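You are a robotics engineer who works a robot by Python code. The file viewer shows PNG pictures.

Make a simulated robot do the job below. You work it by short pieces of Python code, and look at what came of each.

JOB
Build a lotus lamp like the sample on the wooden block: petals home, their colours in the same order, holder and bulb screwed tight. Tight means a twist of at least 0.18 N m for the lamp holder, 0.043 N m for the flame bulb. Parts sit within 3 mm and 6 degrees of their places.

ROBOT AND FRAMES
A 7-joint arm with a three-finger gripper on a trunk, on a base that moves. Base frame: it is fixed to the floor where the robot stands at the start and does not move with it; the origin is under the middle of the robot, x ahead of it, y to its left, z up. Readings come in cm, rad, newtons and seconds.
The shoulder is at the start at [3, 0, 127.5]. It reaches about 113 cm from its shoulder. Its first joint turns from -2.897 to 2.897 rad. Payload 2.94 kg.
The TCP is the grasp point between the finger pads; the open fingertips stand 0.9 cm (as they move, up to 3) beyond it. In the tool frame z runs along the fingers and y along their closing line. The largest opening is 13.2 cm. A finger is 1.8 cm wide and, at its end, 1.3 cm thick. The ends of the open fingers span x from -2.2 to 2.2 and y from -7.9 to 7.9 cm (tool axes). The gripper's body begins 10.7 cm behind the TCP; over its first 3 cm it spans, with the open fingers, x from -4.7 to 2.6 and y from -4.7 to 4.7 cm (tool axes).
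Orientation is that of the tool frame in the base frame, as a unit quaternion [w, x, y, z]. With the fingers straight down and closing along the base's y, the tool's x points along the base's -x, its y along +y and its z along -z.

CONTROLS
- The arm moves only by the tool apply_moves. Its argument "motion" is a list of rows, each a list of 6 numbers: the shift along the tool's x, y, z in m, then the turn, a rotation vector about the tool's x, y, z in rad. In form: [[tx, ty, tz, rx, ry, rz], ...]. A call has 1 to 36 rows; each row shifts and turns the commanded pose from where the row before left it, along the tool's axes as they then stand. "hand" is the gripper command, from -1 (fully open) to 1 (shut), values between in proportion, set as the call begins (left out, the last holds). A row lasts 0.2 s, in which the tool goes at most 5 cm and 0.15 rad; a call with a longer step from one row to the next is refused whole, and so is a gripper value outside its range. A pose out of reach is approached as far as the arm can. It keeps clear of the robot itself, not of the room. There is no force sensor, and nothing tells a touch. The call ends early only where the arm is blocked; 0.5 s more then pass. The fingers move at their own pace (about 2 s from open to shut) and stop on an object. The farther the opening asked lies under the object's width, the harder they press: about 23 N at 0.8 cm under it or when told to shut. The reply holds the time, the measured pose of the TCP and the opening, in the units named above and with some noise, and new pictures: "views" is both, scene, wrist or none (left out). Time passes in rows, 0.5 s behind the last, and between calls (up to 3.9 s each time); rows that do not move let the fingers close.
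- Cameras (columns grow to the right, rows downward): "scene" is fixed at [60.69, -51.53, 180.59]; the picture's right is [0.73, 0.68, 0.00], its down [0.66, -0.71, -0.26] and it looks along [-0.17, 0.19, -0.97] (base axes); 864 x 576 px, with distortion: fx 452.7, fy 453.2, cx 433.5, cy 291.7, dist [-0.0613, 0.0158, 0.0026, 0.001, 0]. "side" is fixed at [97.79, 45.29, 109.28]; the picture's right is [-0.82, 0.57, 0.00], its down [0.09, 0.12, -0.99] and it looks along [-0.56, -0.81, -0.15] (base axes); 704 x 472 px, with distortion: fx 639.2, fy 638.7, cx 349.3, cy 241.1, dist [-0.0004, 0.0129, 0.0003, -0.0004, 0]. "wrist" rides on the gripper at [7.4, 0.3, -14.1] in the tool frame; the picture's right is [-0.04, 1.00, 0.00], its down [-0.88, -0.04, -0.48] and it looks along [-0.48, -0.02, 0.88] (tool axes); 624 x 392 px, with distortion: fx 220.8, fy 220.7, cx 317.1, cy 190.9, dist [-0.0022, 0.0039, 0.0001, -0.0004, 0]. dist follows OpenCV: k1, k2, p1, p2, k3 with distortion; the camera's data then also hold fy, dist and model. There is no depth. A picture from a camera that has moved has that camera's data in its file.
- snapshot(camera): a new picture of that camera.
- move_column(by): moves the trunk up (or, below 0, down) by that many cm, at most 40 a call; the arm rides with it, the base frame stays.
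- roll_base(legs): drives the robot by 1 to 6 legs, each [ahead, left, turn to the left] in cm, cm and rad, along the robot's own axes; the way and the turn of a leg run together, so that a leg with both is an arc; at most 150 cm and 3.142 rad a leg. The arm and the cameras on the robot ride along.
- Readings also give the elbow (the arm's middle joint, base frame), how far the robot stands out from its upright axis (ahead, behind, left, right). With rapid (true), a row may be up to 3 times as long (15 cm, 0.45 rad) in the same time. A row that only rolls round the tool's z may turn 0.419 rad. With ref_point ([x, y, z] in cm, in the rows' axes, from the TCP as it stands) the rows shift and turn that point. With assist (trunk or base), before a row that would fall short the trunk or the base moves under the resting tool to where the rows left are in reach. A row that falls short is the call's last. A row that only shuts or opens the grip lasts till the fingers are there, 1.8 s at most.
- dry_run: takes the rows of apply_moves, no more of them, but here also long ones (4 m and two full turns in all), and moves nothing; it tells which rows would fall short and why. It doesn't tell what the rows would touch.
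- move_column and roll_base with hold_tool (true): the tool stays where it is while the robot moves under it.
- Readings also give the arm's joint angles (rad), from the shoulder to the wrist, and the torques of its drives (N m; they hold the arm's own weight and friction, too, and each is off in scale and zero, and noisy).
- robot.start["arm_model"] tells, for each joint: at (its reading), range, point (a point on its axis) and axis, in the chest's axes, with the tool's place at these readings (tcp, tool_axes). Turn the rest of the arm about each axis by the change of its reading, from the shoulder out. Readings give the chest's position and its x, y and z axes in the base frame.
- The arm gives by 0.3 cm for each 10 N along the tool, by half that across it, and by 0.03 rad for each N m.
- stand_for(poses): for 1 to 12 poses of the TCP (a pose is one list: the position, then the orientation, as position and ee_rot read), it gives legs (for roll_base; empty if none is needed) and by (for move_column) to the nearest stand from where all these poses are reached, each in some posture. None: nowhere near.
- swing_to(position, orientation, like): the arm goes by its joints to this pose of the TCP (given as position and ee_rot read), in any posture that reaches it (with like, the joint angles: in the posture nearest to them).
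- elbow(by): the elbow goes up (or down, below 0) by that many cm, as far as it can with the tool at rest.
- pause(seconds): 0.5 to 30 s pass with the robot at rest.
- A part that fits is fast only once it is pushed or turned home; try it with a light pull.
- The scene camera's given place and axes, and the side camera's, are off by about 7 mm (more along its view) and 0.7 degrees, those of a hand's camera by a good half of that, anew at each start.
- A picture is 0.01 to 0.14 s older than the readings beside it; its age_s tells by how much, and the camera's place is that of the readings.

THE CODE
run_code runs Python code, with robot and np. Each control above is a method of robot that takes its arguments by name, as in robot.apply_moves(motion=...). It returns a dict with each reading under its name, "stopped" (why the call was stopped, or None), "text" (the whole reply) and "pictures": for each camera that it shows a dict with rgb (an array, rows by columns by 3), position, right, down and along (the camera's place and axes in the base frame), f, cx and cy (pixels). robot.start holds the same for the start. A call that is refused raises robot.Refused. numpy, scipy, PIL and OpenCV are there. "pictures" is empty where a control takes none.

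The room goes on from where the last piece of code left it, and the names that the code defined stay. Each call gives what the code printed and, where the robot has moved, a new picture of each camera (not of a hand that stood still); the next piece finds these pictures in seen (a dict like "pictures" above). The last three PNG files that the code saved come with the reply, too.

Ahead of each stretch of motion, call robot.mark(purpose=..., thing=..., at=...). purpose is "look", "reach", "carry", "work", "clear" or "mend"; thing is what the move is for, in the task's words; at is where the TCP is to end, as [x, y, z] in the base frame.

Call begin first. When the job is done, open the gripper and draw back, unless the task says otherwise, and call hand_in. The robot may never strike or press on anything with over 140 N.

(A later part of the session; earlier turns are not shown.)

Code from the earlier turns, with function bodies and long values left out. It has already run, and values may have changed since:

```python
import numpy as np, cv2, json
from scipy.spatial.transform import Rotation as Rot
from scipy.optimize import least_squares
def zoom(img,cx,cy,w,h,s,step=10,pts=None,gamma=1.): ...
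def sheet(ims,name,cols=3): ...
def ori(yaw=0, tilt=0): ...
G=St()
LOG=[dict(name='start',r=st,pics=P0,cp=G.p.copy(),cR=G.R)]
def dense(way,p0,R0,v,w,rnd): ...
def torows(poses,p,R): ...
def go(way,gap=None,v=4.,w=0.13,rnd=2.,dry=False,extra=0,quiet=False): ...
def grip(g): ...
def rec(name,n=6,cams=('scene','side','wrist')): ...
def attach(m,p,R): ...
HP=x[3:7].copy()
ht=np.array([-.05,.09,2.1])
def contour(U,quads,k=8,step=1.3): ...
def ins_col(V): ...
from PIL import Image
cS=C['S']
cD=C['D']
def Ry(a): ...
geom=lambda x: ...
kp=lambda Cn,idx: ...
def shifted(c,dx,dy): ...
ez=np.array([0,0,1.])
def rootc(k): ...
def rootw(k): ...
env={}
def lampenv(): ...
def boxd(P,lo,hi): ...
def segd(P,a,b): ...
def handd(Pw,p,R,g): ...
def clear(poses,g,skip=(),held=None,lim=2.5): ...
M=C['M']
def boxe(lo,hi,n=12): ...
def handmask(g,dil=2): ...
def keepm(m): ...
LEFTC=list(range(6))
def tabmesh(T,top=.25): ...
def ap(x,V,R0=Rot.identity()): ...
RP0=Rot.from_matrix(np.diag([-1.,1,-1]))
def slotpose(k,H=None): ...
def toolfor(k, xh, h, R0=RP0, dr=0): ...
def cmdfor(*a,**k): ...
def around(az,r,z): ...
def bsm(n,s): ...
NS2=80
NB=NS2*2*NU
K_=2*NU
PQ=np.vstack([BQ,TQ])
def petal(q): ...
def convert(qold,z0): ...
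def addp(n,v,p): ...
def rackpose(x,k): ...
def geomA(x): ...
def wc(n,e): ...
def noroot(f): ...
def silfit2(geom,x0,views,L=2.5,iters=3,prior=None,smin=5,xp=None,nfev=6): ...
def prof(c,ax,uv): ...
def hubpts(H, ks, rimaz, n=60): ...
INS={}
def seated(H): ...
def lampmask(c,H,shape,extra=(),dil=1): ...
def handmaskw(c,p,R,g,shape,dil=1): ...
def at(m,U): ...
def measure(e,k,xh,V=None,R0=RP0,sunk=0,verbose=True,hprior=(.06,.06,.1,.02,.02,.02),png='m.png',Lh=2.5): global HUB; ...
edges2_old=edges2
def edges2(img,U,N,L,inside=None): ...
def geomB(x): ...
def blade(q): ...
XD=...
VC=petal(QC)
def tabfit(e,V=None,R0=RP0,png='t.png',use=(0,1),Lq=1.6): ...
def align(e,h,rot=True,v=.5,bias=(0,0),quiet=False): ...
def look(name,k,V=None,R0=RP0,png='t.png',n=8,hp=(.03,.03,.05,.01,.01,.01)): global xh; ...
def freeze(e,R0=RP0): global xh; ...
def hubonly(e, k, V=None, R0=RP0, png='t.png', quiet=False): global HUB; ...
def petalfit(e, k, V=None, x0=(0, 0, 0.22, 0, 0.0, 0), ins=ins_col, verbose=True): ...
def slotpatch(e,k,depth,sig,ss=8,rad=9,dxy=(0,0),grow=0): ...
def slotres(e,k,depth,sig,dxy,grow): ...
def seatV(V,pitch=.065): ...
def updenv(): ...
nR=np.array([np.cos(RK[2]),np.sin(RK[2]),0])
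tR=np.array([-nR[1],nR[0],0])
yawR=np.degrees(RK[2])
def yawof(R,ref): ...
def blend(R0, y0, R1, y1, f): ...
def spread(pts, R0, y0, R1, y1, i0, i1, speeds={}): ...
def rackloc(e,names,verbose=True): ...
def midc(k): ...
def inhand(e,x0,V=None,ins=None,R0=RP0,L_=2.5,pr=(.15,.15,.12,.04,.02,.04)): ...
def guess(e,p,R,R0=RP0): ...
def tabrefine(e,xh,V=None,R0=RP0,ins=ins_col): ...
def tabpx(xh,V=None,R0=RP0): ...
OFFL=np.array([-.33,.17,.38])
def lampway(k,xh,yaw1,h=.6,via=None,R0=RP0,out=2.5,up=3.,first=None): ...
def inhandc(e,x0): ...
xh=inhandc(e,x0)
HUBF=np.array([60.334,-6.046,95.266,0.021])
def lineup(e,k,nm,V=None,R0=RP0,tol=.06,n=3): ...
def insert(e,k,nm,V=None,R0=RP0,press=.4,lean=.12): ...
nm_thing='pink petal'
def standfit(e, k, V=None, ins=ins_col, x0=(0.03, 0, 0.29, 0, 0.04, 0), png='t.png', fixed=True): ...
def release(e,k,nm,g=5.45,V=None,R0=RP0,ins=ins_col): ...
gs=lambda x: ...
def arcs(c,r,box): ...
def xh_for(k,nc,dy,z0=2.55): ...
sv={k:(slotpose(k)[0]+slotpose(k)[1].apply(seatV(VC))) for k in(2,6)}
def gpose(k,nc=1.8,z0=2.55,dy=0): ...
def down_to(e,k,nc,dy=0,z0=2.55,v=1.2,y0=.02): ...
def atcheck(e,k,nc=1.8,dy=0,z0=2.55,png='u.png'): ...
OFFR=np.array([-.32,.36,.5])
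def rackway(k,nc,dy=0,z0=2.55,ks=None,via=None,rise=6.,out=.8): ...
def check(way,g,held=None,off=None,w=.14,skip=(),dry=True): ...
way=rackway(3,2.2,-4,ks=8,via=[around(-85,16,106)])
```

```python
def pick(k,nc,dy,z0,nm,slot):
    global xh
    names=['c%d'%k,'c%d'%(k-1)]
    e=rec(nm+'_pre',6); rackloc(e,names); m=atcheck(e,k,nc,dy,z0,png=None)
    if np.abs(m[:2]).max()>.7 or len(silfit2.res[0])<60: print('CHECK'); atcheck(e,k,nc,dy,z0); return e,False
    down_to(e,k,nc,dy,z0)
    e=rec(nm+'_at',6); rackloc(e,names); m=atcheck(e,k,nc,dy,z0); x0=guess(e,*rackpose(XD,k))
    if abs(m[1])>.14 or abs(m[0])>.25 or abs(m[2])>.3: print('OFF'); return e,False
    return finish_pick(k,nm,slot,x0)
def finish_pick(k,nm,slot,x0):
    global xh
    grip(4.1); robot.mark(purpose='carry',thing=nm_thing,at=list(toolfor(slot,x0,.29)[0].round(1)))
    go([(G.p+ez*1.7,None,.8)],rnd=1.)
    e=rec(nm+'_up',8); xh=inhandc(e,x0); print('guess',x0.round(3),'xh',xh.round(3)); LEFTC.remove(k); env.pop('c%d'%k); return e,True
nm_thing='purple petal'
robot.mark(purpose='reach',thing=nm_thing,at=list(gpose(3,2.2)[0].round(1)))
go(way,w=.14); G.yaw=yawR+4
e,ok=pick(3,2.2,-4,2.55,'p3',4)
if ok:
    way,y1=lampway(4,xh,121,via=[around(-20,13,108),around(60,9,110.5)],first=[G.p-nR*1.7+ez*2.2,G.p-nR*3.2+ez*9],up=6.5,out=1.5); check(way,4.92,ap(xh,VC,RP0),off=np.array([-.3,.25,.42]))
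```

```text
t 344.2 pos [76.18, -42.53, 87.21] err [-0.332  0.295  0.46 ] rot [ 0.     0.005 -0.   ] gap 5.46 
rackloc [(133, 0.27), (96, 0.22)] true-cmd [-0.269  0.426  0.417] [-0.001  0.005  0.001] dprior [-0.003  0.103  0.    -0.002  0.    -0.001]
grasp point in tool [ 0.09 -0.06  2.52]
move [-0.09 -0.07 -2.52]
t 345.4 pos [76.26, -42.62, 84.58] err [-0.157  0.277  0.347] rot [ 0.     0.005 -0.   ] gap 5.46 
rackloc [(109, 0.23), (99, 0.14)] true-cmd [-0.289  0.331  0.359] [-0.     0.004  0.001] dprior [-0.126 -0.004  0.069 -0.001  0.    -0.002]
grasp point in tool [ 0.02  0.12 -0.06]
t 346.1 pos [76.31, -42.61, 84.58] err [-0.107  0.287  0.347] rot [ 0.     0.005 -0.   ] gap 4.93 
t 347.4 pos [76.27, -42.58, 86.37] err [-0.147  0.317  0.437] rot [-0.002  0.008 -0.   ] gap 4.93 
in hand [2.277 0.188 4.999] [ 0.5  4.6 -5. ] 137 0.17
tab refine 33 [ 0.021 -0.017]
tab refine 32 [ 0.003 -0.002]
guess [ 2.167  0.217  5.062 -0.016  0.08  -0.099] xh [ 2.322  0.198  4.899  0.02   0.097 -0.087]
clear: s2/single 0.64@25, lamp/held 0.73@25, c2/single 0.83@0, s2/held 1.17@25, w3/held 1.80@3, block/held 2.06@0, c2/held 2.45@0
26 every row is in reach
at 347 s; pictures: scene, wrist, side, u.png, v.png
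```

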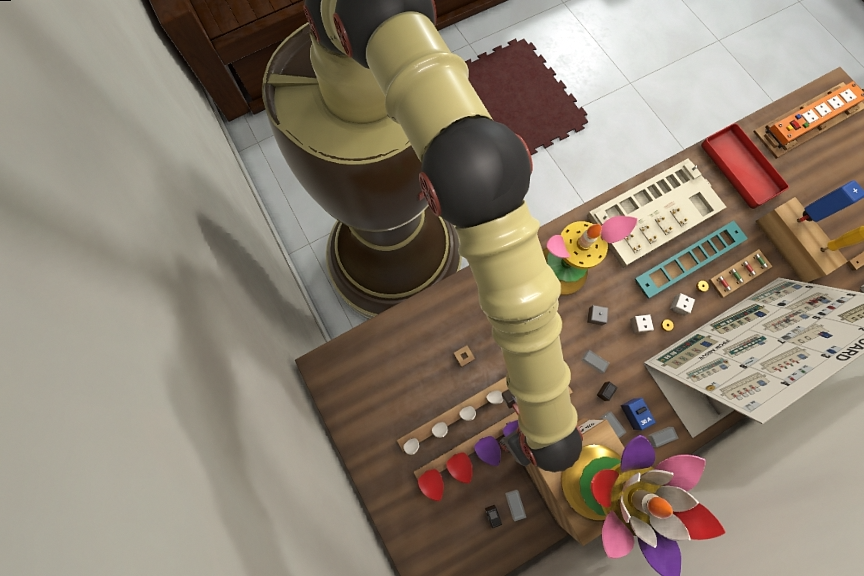

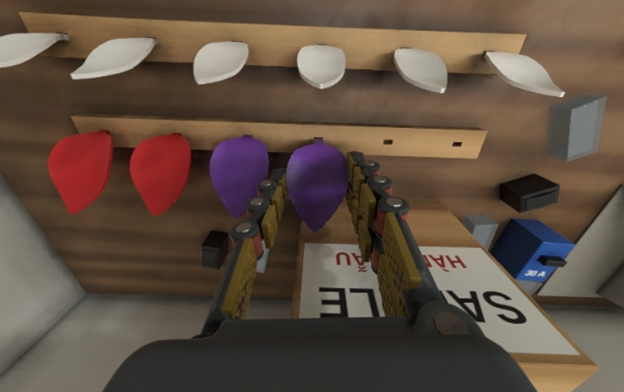

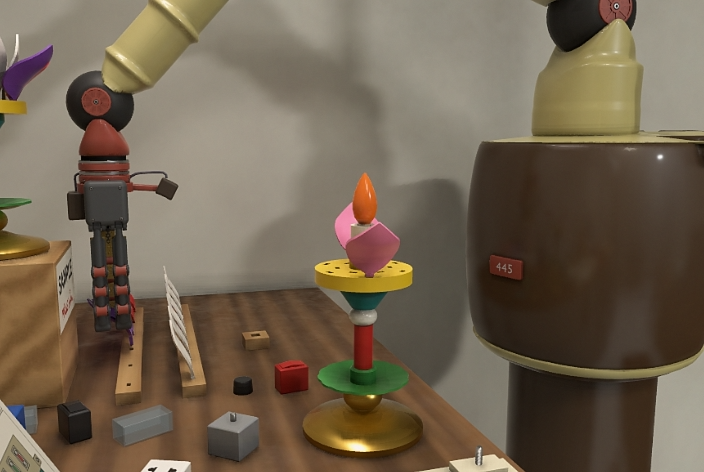

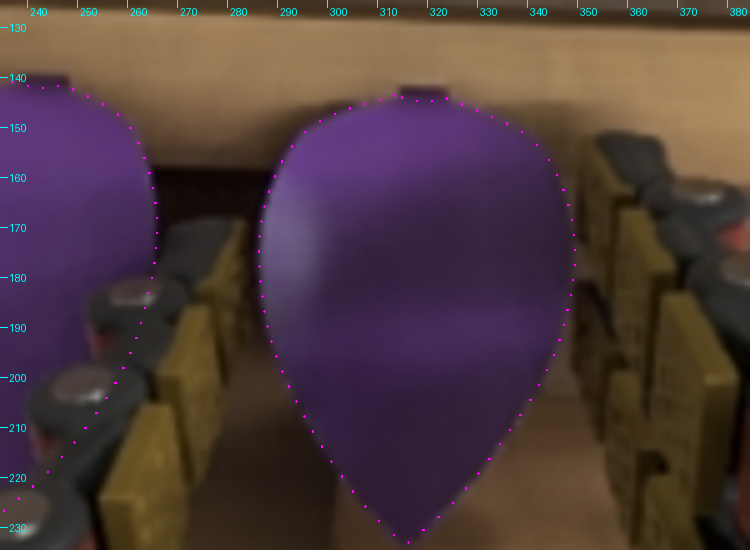

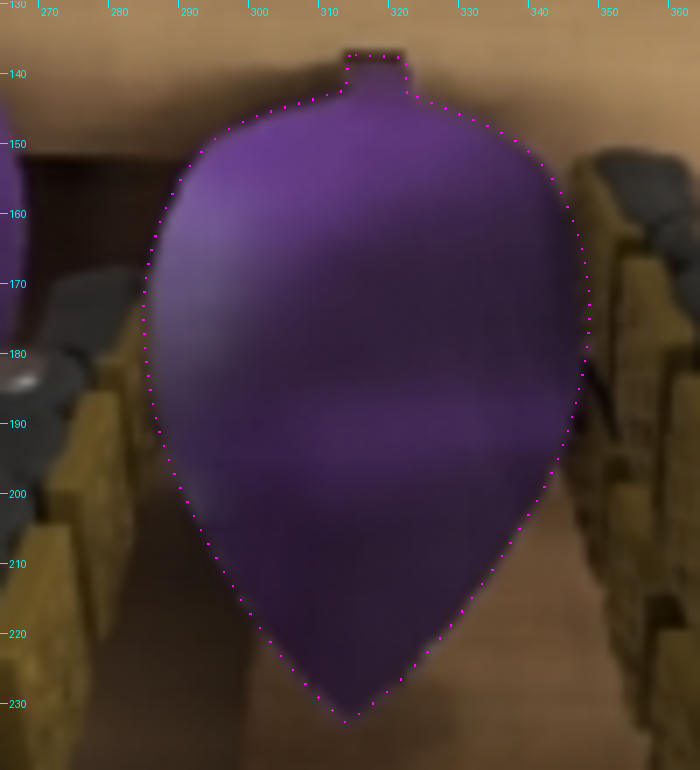

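```python
xh=tabrefine(e,inhand(e,xh,ins=ins_col)); xr3=xh.copy(); OFFL=np.array([-.28,.22,.4])
way,y1=lampway(4,xh,121,h=1.25,via=[around(-20,13,108),around(60,9,110.5)],first=[G.p-nR*1.7+ez*2.2,G.p-nR*3.2+ez*9],up=5.8,out=1.5); check(way,4.92,ap(xh,VC,RP0),dry=False)
go(way,w=.14); G.yaw=y1
e=look('p3_hover',4,hp=(.06,.06,.1,.02,.02,.02)); print(xr3,tabpx(xr3)); freeze(e); print(xh,tabpx(xh)); hubonly(e,4,png=None)
```

```text
in hand [2.283 0.19  4.991] [ 0.5  4.7 -5. ] 139 0.21
tab refine 32 [0.027 0.011]
clear: c2/single 0.79@0, s2/single 1.06@25, lamp/held 1.34@25, s2/held 1.60@25, w3/held 1.78@3, block/held 2.09@0, c2/held 2.40@0
t 353.7 pos [57.03, -1.05, 103.14] err [-0.407  0.03   0.587] rot [ 0.002 -0.004 -0.002] gap 4.93 
n [143, 163, 45, 44, 132, 35] med [0.5, 1.1, 0.4, 1.0, 0.3, 0.9] 
 hub [60.334 -6.048 95.274  0.02 ] xh [ 2.27   0.197  5.16   0.     0.132 -0.093] true-cmd [-0.114 -0.037  0.396] 
 TIP(r,t,z) [-0.289 -0.001  1.067] root [-0.23   0.009  2.339] ang deg [-0.5  2.6 -0.4]
 tab n [35, 34] d [-0.057  0.003 -0.16 ] TIP2 [-0.346  0.002  0.907]
 torq [-0.79, -23.84, -20.14, -8.99, -0.22, 0.25, 0.33]
[ 2.31   0.2    4.991  0.009  0.082 -0.087] [318.53 137.19]
[ 2.34   0.207  5.314  0.     0.132 -0.093] [318.49 135.39]
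p3_hover n 142 hub [60.26  -6.026 95.359  0.021] TIP [-0.344  0.004  0.906] ang [-0.5  2.7 -0.4] lag 0.39 tq [-0.79, -23.84, -20.14] [-0.22, 0.25]
at 354 s; pictures: scene, wrist, side, v.png, t.png
```

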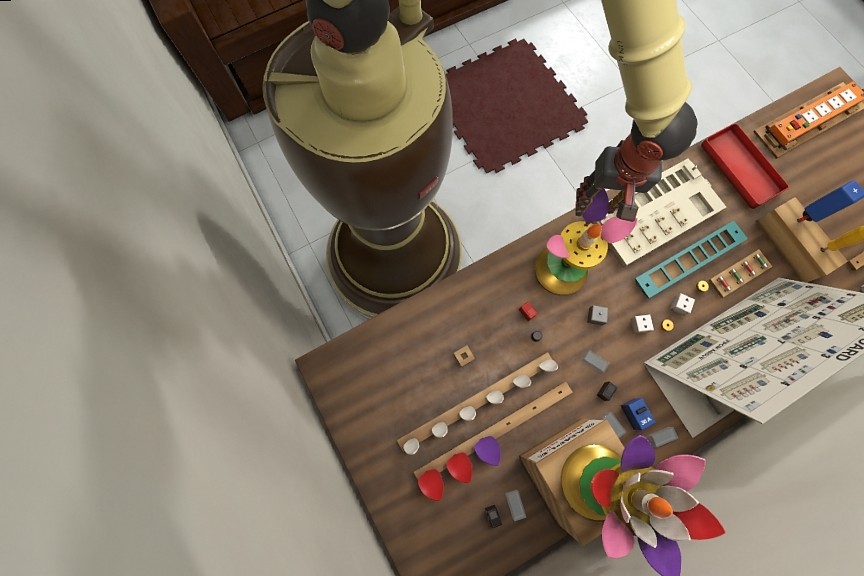

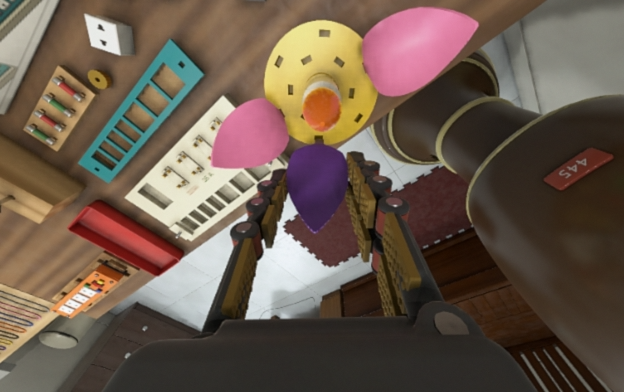

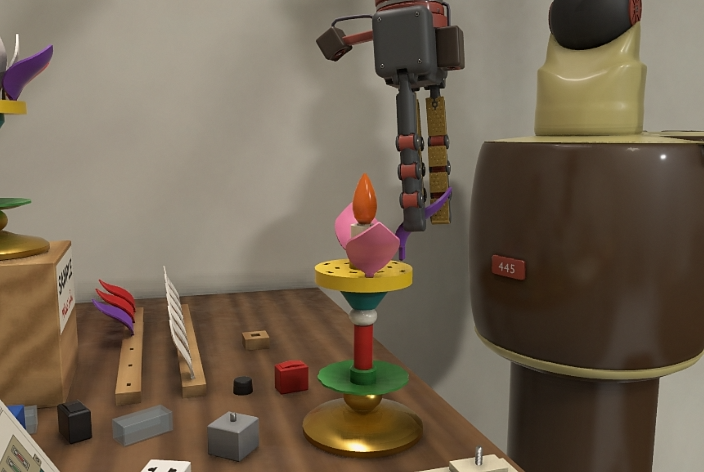

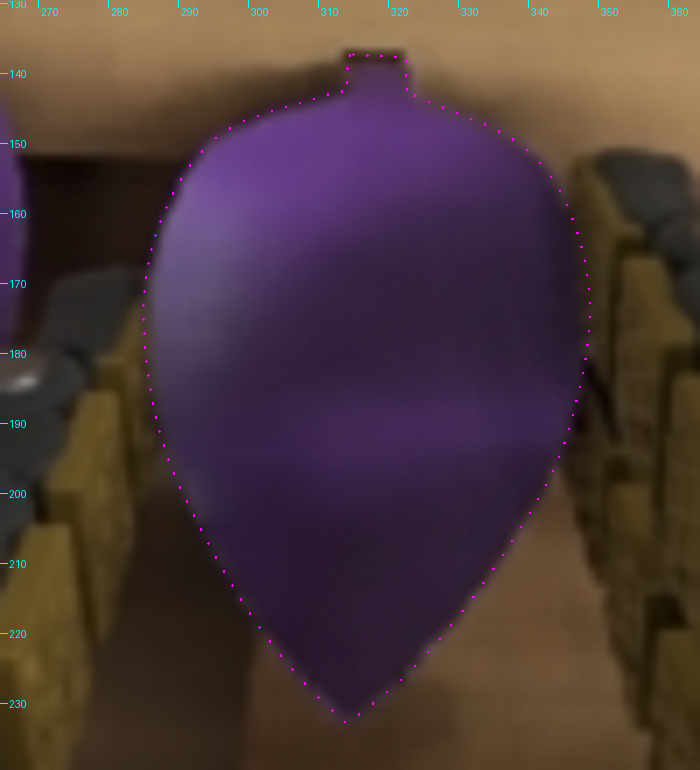

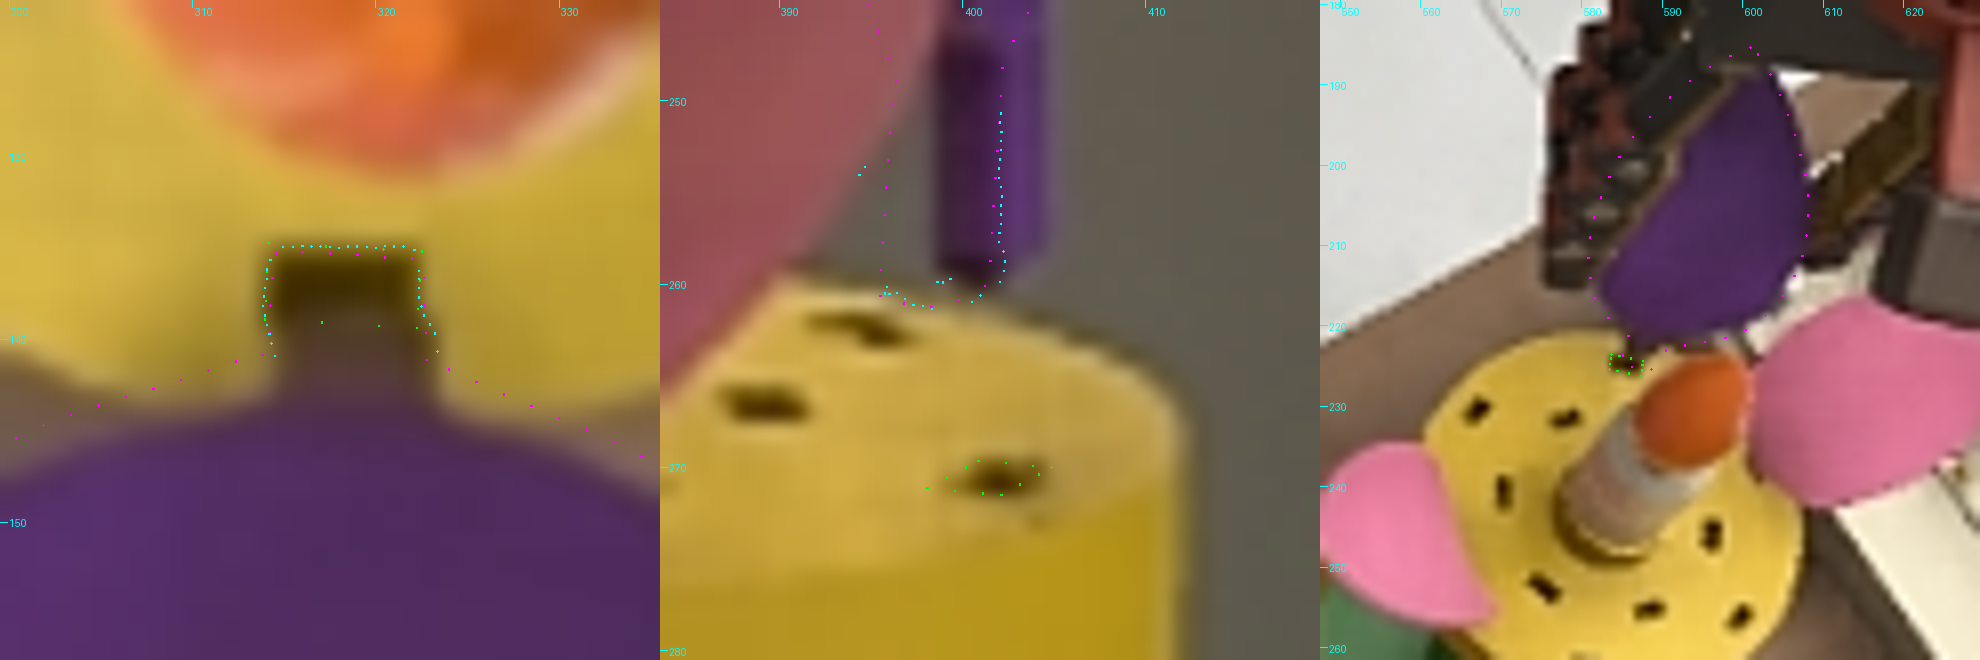

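```python
edges2_first=edges2
class EI: ins=None
def edges2(img,U,N,L,inside=None):
    inside=inside if inside is not None else EI.ins
    return edges2_first(img,U,N,L,None) if inside is None else edges2_old(img,U,N,L,inside)
def ins_pur(V):
    r,g,b=V[...,0],V[...,1],V[...,2]; mx=V.max(-1)+1; return np.clip(((b-g)/mx+.06)/.16,0,1)
EI.ins=ins_pur; HUB=HUBF.copy()
e=LOG[-1]; xh=measure(e,4,np.array([2.2,.2,5.05,.005,.065,-.09]),png='m.png',hprior=(.06,.06,.1,.02,.02,.02),Lh=2.); tabfit(e,Lq=1.3); freeze(e); print(xh,tabpx(xh)); hubonly(e,4,png=None); EI.ins=None
sheet([Image.open('t.png')],'t.png')
```

```text
n [145, 144, 48, 55, 134, 40] med [0.5, 1.6, 0.9, 1.3, 0.3, 0.9] 
 hub [60.329 -5.974 95.268  0.022] xh [ 2.191  0.229  5.008  0.012  0.063 -0.08 ] true-cmd [-0.157  0.063  0.343] 
 TIP(r,t,z) [-0.127  0.061  1.185] root [-0.149  0.054  2.459] ang deg [ 0.3 -1.   0.4]
 tab n [4, 47] d [ 0.036  0.008 -0.133] TIP2 [-0.092  0.069  1.052]
[ 2.165  0.235  5.143  0.012  0.063 -0.08 ] [318.97 138.51]
p3_hover n 146 hub [60.26  -6.026 95.361  0.021] TIP [-0.1    0.067  1.089] ang [ 0.3 -1.2  0.4] lag 0.39 tq [-0.79, -23.84, -20.14] [-0.22, 0.25]
at 354 s; pictures: t.png
```

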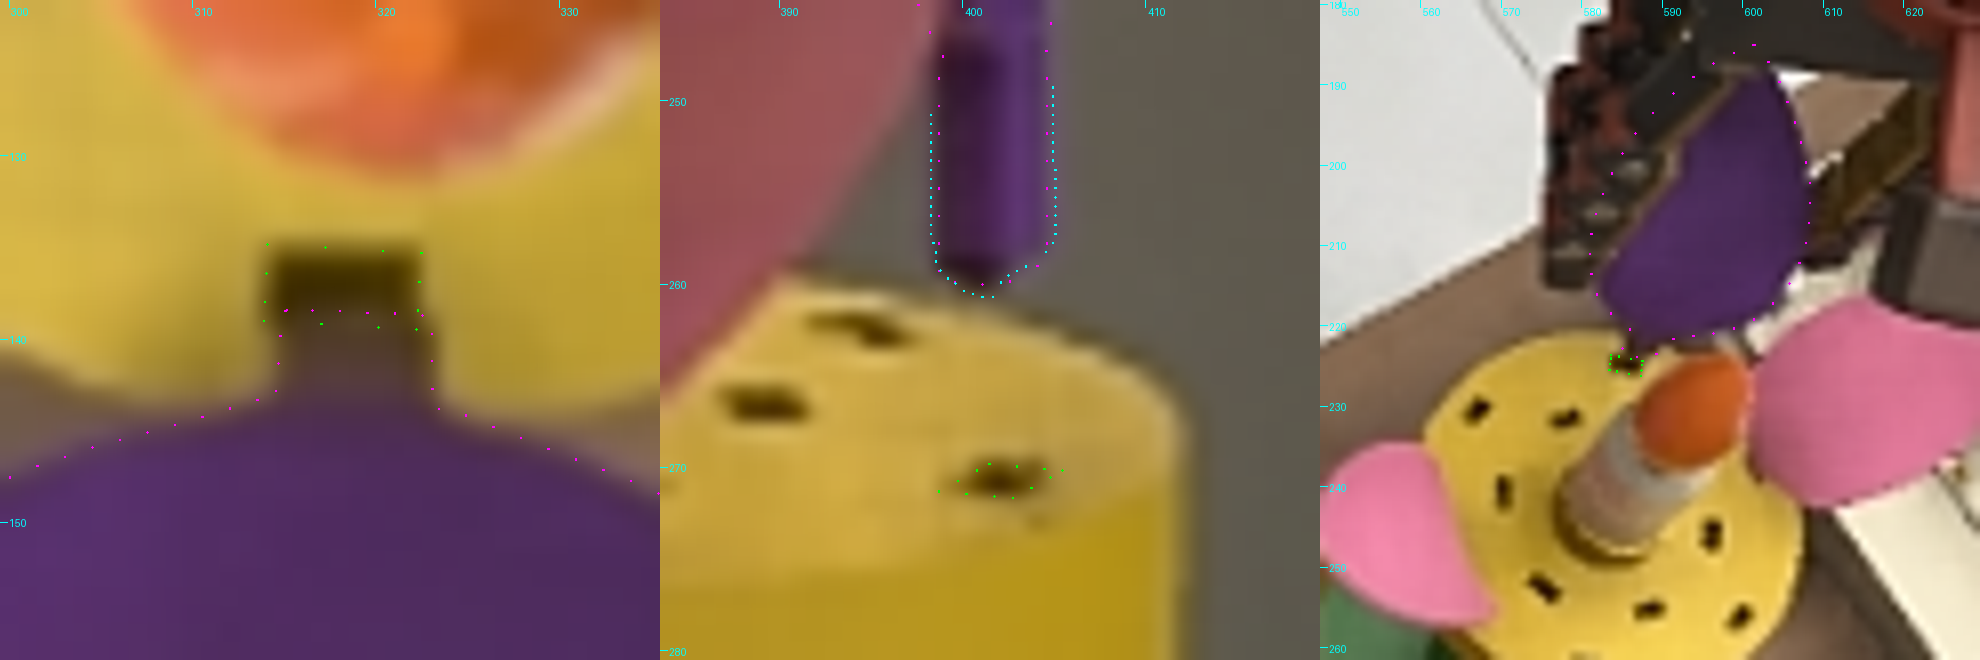

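```python
def setpx(xh,uv,z=None,V=None,R0=RP0):
    x=xh.copy(); V=VC if V is None else V
    if z is not None: x[2]=z
    s=least_squares(lambda d:M.proj(ap(x+np.r_[d,0,0,0,0],np.array([[-.18,0,V[NB:,2].min()]]),R0))[0]-uv,[0,0]); x[:2]+=s.x; return x
xh=setpx(xh,(318.85,138.55),5.07); xh[4]=.07; xh=setpx(xh,(318.85,138.55)); print(xh)
e=hubonly(e,4,png=None)
def lineup(e,k,nm,V=None,R0=RP0,tol=.07,n=3):
    for i in range(n):
        if np.abs(e['tip2'][:2]).max()<tol and e['tip2'][2]<.4: break
        align(e,.18 if i==0 else .13,rot=np.abs(e['ang']).max()>.02,quiet=True)
        e=hubonly(rec('%s_near%d'%(nm,i),6),k,V,R0,png=None)
    return e
def closeup(e,V=None,R0=RP0,png='u.png'):
    V=VC if V is None else V; k=e['k']; p,R=e['T']; ps,Rs=slotpose(k,e['hub']); Vw=p+R.apply(ap(e['xh'],V,R0)); sq=Rs.apply(boxe([-HP[3]/2,-HP[2]/2,0],[HP[3]/2,HP[2]/2,0],3)); ims=[]; sh=slotpose(k,HUBF)[0]-ps
    for c,n,wd,d in[(attach(M,p,R),'wrist',36,0),(cD,'side',36,sh),(cS,'scene',36,sh)]:
        u=c.proj(ps+d+ez*.6); ims.append(zoom(e['pics'][n]['rgb'],u[0],u[1],wd,wd,15,pts=[contour(c.proj(Vw+d),PQ,step=1.5)[0],(c.proj(sq+ps+d),(0,255,0))]))
    sheet(ims,png)
e=lineup(e,4,'p3'); closeup(e)
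```

```text
[ 2.174  0.224  5.07   0.012  0.07  -0.08 ]
p3_hover n 146 hub [60.26  -6.026 95.362  0.021] TIP [-0.123  0.054  1.159] ang [ 0.3 -0.8  0.4] lag 0.38 tq [-0.79, -23.84, -20.14] [-0.22, 0.25]
p3_near0 n 139 hub [60.248 -6.016 95.32   0.021] TIP [ 0.047 -0.092  0.278] ang [ 0.3 -0.8  0.4] lag 0.48 tq [-0.29, -23.88, -19.85] [-0.07, 0.27]
p3_near1 n 140 hub [60.293 -6.036 95.324  0.021] TIP [0.04  0.009 0.105] ang [ 0.3 -0.9  0.4] lag 0.46 tq [-0.38, -23.91, -20.14] [-0.14, 0.32]
at 355 s; pictures: scene, wrist, side, u.png
```

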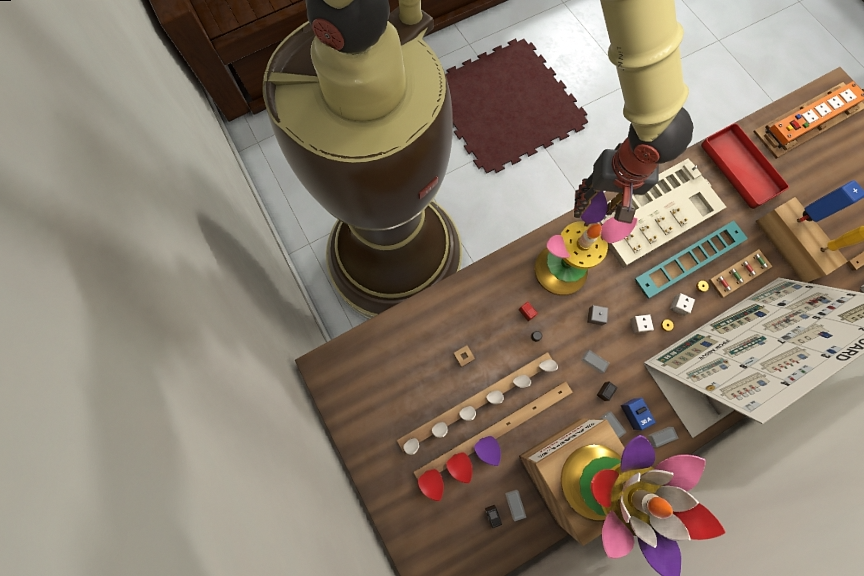

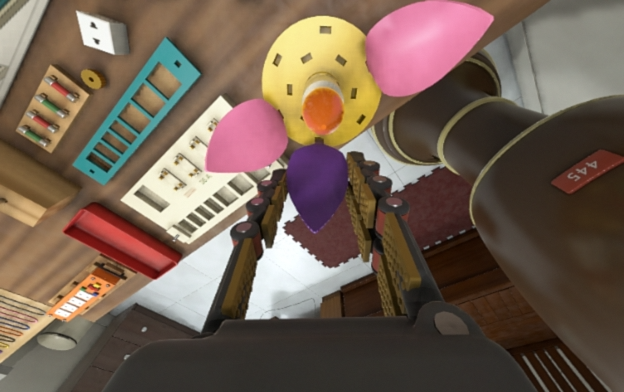

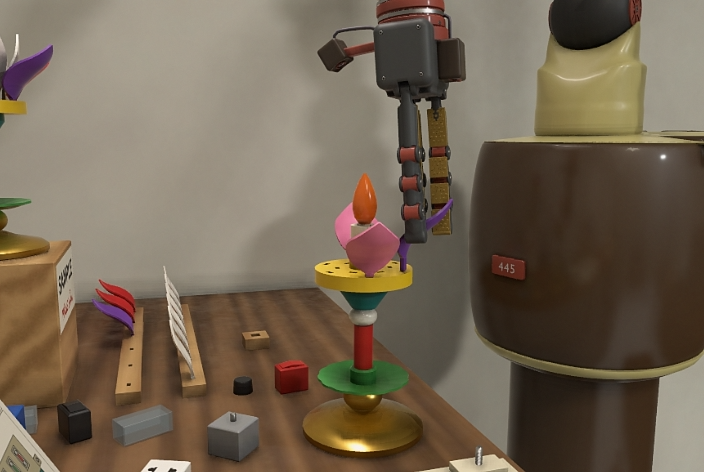

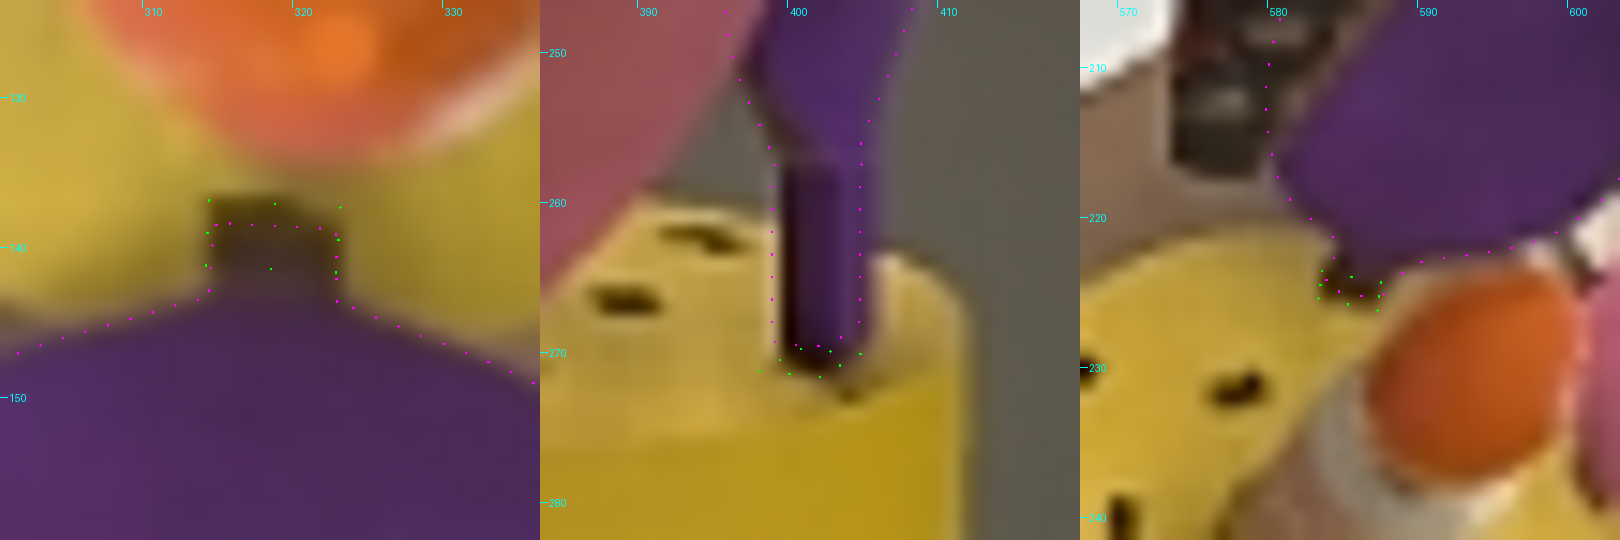

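```python
e['tip2'][0]=.07
e,ok=insert(e,4,'p3',press=.25,lean=.07)
if ok and e['tip2'][2]<-.9 and e['lag']-e['lag0']>.08: e,x=release(e,4,'p3',ins=ins_pur)
```

```text
p3_in n 138 hub [60.252 -6.012 95.314  0.021] TIP [-0.02  -0.004 -0.463] ang [ 0.2 -0.8  0.4] lag 0.41 tq [-0.12, -23.67, -19.37] [-0.15, 0.66]
p3_home n 139 hub [60.268 -6.024 95.305  0.021] TIP [-0.039  0.002 -1.022] ang [ 0.1 -0.9  0.5] lag 0.72 tq [0.86, -18.64, -15.87] [-0.9, 0.09]
t 359.0 pos [57.2, -0.86, 100.68] err [-0.19   0.204  0.459] rot [-0.006 -0.004 -0.002] gap 5.4 
p3_rel n 139 hub [60.243 -6.006 95.269  0.02 ] TIP [-0.047  0.056 -1.102] ang [ 0.4 -0.8  0.4] lag 0.46 tq [-0.34, -23.1, -20.13] [-0.18, 0.34]
  stands: root [0.01 0.01 0.35] ang [-0.8  4.2  1.1] [(132, 0.31), (30, 0.26), (12, 0.16)]
at 359 s; pictures: scene, wrist, side, t.png
```

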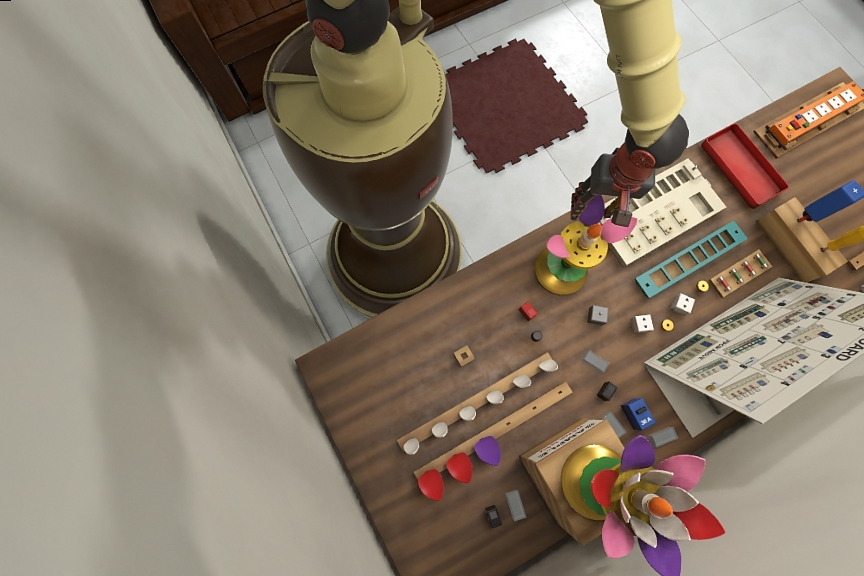

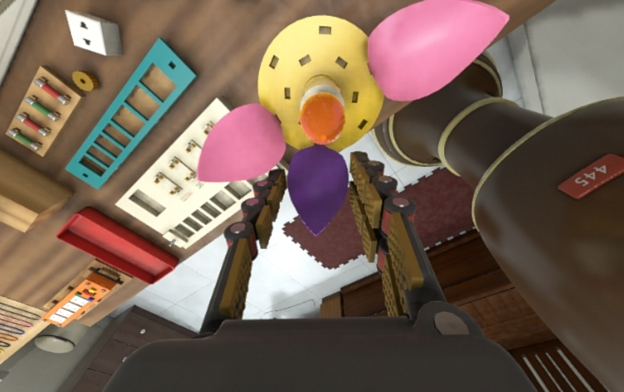

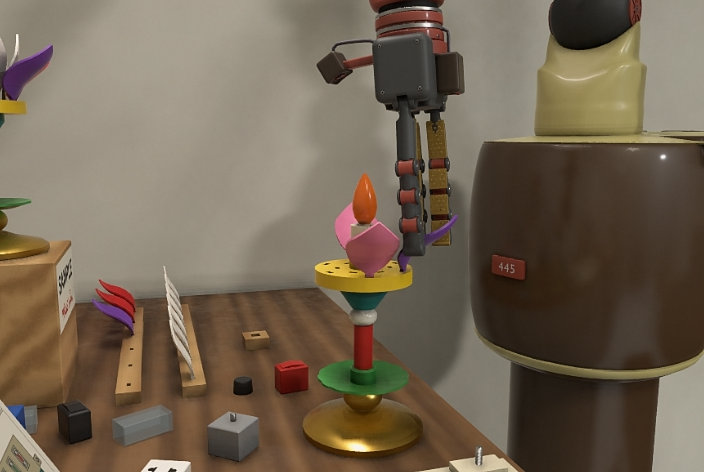

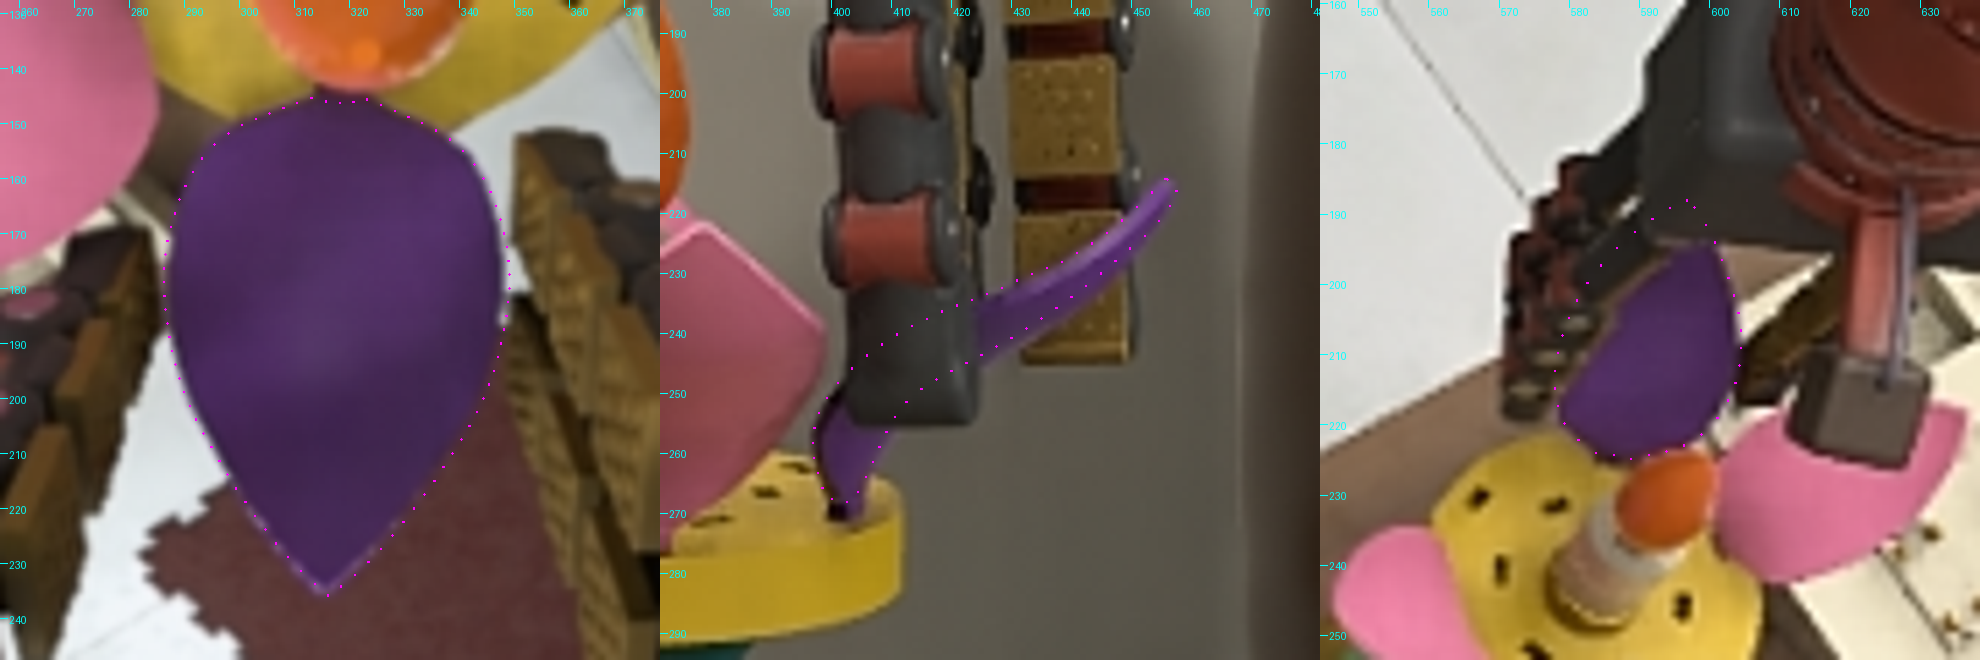

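```python
INS[4]=seatV(VC); HUB=HUBF.copy(); updenv()
way=rackway(2,2.2,-4,ks=4,rise=7.5,via=[around(70,8,109.5),around(-20,11,108)]); check(way,5.45,off=np.array([-.22,.2,.42]))
def finish_pick(k,nm,slot,x0,lift=3.):
    global xh
    grip(4.1); robot.mark(purpose='carry',thing=nm_thing,at=list(toolfor(slot,x0,.29)[0].round(1)))
    go([(G.p+ez*1.2,None,.8),(G.p+ez*lift,None,1.8)],rnd=1.)
    e=rec(nm+'_up',8); xh=tabrefine(e,inhand(e,x0,ins=ins_col)); print('guess',x0.round(3),'xh',xh.round(3),tabpx(xh)); LEFTC.remove(k); env.pop('c%d'%k); return e,True
```

```text
clear: s4/pair 0.14@0, s4/single 0.24@0, s2/single 0.46@0, c1/single 0.94@26, c2/single 0.95@26, c2/pair 0.97@26, lamp/pair 2.21@7
27 every row is in reach
at 359 s; pictures: scene, wrist, side
```

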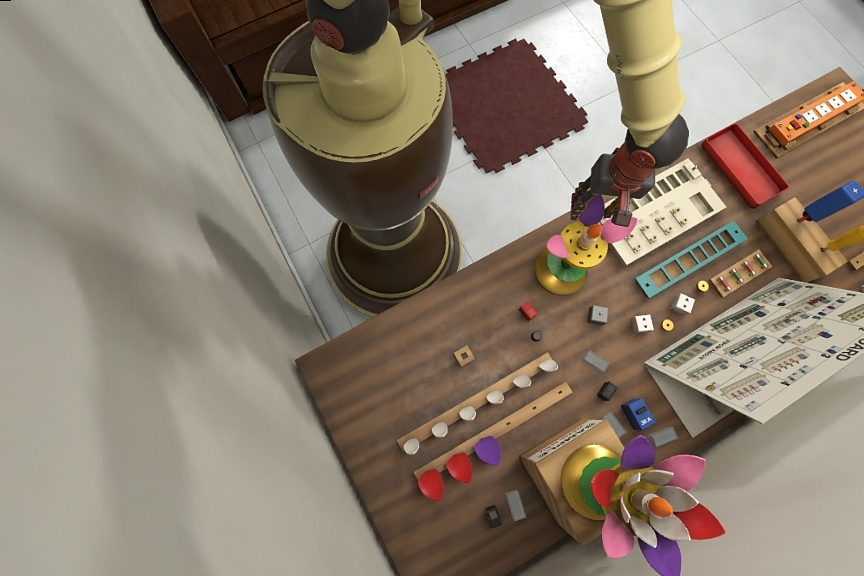

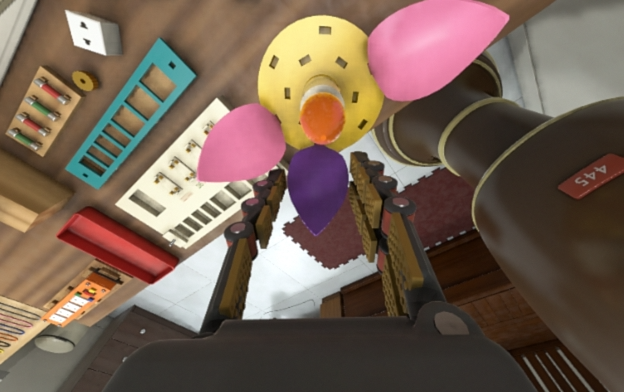

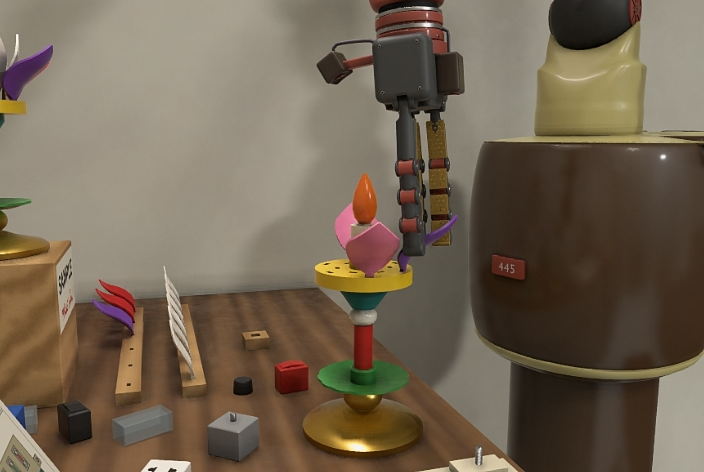

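```python
robot.mark(purpose='reach',thing=nm_thing,at=list(gpose(2,2.2)[0].round(1)))
go(way,w=.14); G.yaw=yawR+4
e,ok=pick(2,2.2,-4,2.55,'p4',10)
if ok:
    way,y1=lampway(10,xh,-58,h=.7,first=[G.p-nR*.8+ez*2.5,G.p-nR*2.5+ez*8],up=5.5,out=1.5); check(way,4.92,ap(xh,VC,RP0))
```

```text
t 365.4 pos [74.46, -49.1, 87.06] err [-0.007  0.184  0.31 ] rot [-0.004  0.004 -0.004] gap 5.4 
rackloc [(137, 0.36), (99, 0.23)] true-cmd [-0.139  0.174  0.225] [0.009 0.    0.002] dprior [-0.13  -0.002 -0.042  0.003 -0.001 -0.003]
grasp point in tool [0.28 0.11 2.32]
move [-0.23  0.16 -2.32]
t 366.7 pos [74.04, -48.77, 84.52] err [-0.193  0.355  0.095] rot [-0.006  0.004 -0.004] gap 5.4 
rackloc [(124, 0.47), (104, 0.22)] true-cmd [-0.212  0.377  0.221] [0.01  0.    0.002] dprior [-0.016  0.053  0.04   0.003 -0.001 -0.002]
grasp point in tool [-0.11 -0.16 -0.  ]
OFF
at 367 s; pictures: scene, wrist, side, u.png
```

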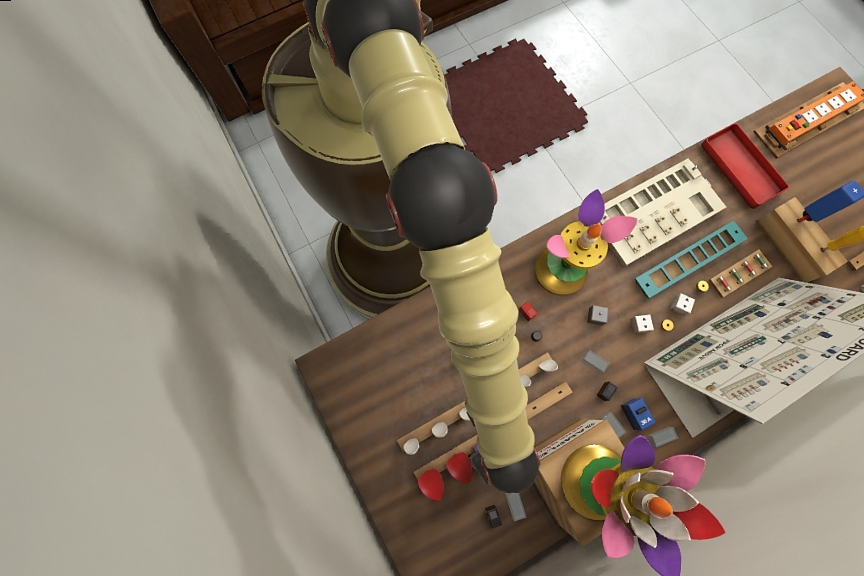

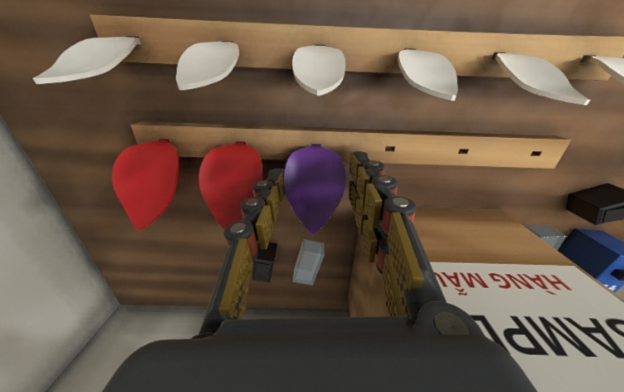

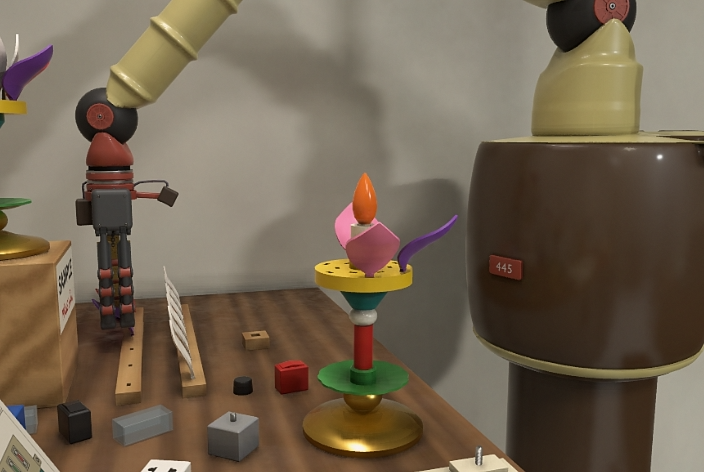

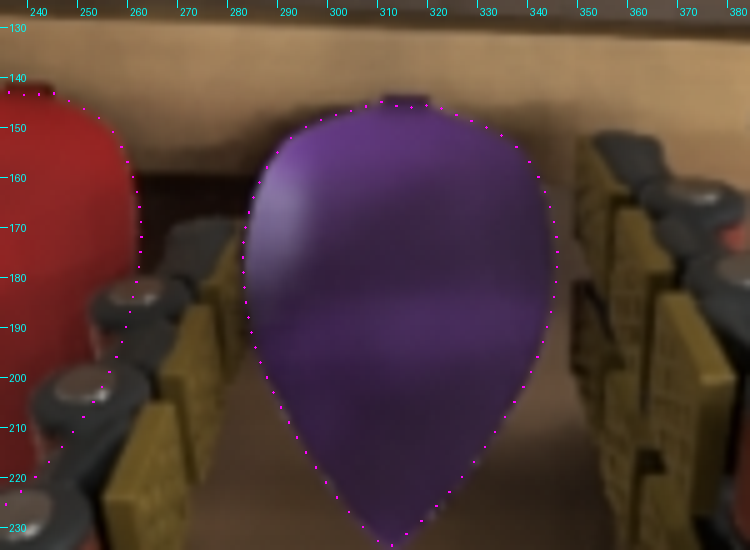

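```python
go([(G.p+G.R.apply([-.1,-.14,0]),None,.3)],rnd=.5,quiet=True)
e=rec('p4_at2',6); rackloc(e,['c2','c1']); m=atcheck(e,2,2.2,-4,png=None); x0=guess(e,*rackpose(XD,2))
e,ok=finish_pick(2,'p4',10,x0)
way,y1=lampway(10,xh,-58,h=.7,first=[G.p-nR*.8+ez*2.5,G.p-nR*2.5+ez*8],up=5.5,out=1.5); check(way,4.92,ap(xh,VC,RP0))
```

```text
rackloc [(118, 0.48), (102, 0.26)] true-cmd [-0.173  0.301  0.273] [0.011 0.    0.002] dprior [ 0.03   0.093 -0.045  0.003 -0.001 -0.003]
grasp point in tool [0.05 0.05 0.05]
t 368.3 pos [74.03, -49.1, 84.8] err [-0.267  0.184  0.374] rot [-0.006  0.004 -0.004] gap 4.93 
t 369.9 pos [74.16, -49.03, 87.82] err [-0.137  0.254  0.394] rot [-0.008  0.004 -0.004] gap 4.93 
in hand [2.195 0.041 5.077] [-1.5  5.6 -3.4] 139 0.27
tab refine 34 [0.008 0.028]
guess [ 2.198  0.165  5.168 -0.006  0.078 -0.095] xh [ 2.203  0.069  5.077 -0.026  0.098 -0.06 ] [316.64 137.95]
clear: s8/single 0.57@16, lamp/held 0.79@16, s8/held 1.33@16, c1/single 2.01@0
17 every row is in reach
at 370 s; pictures: scene, wrist, side, v.png
```

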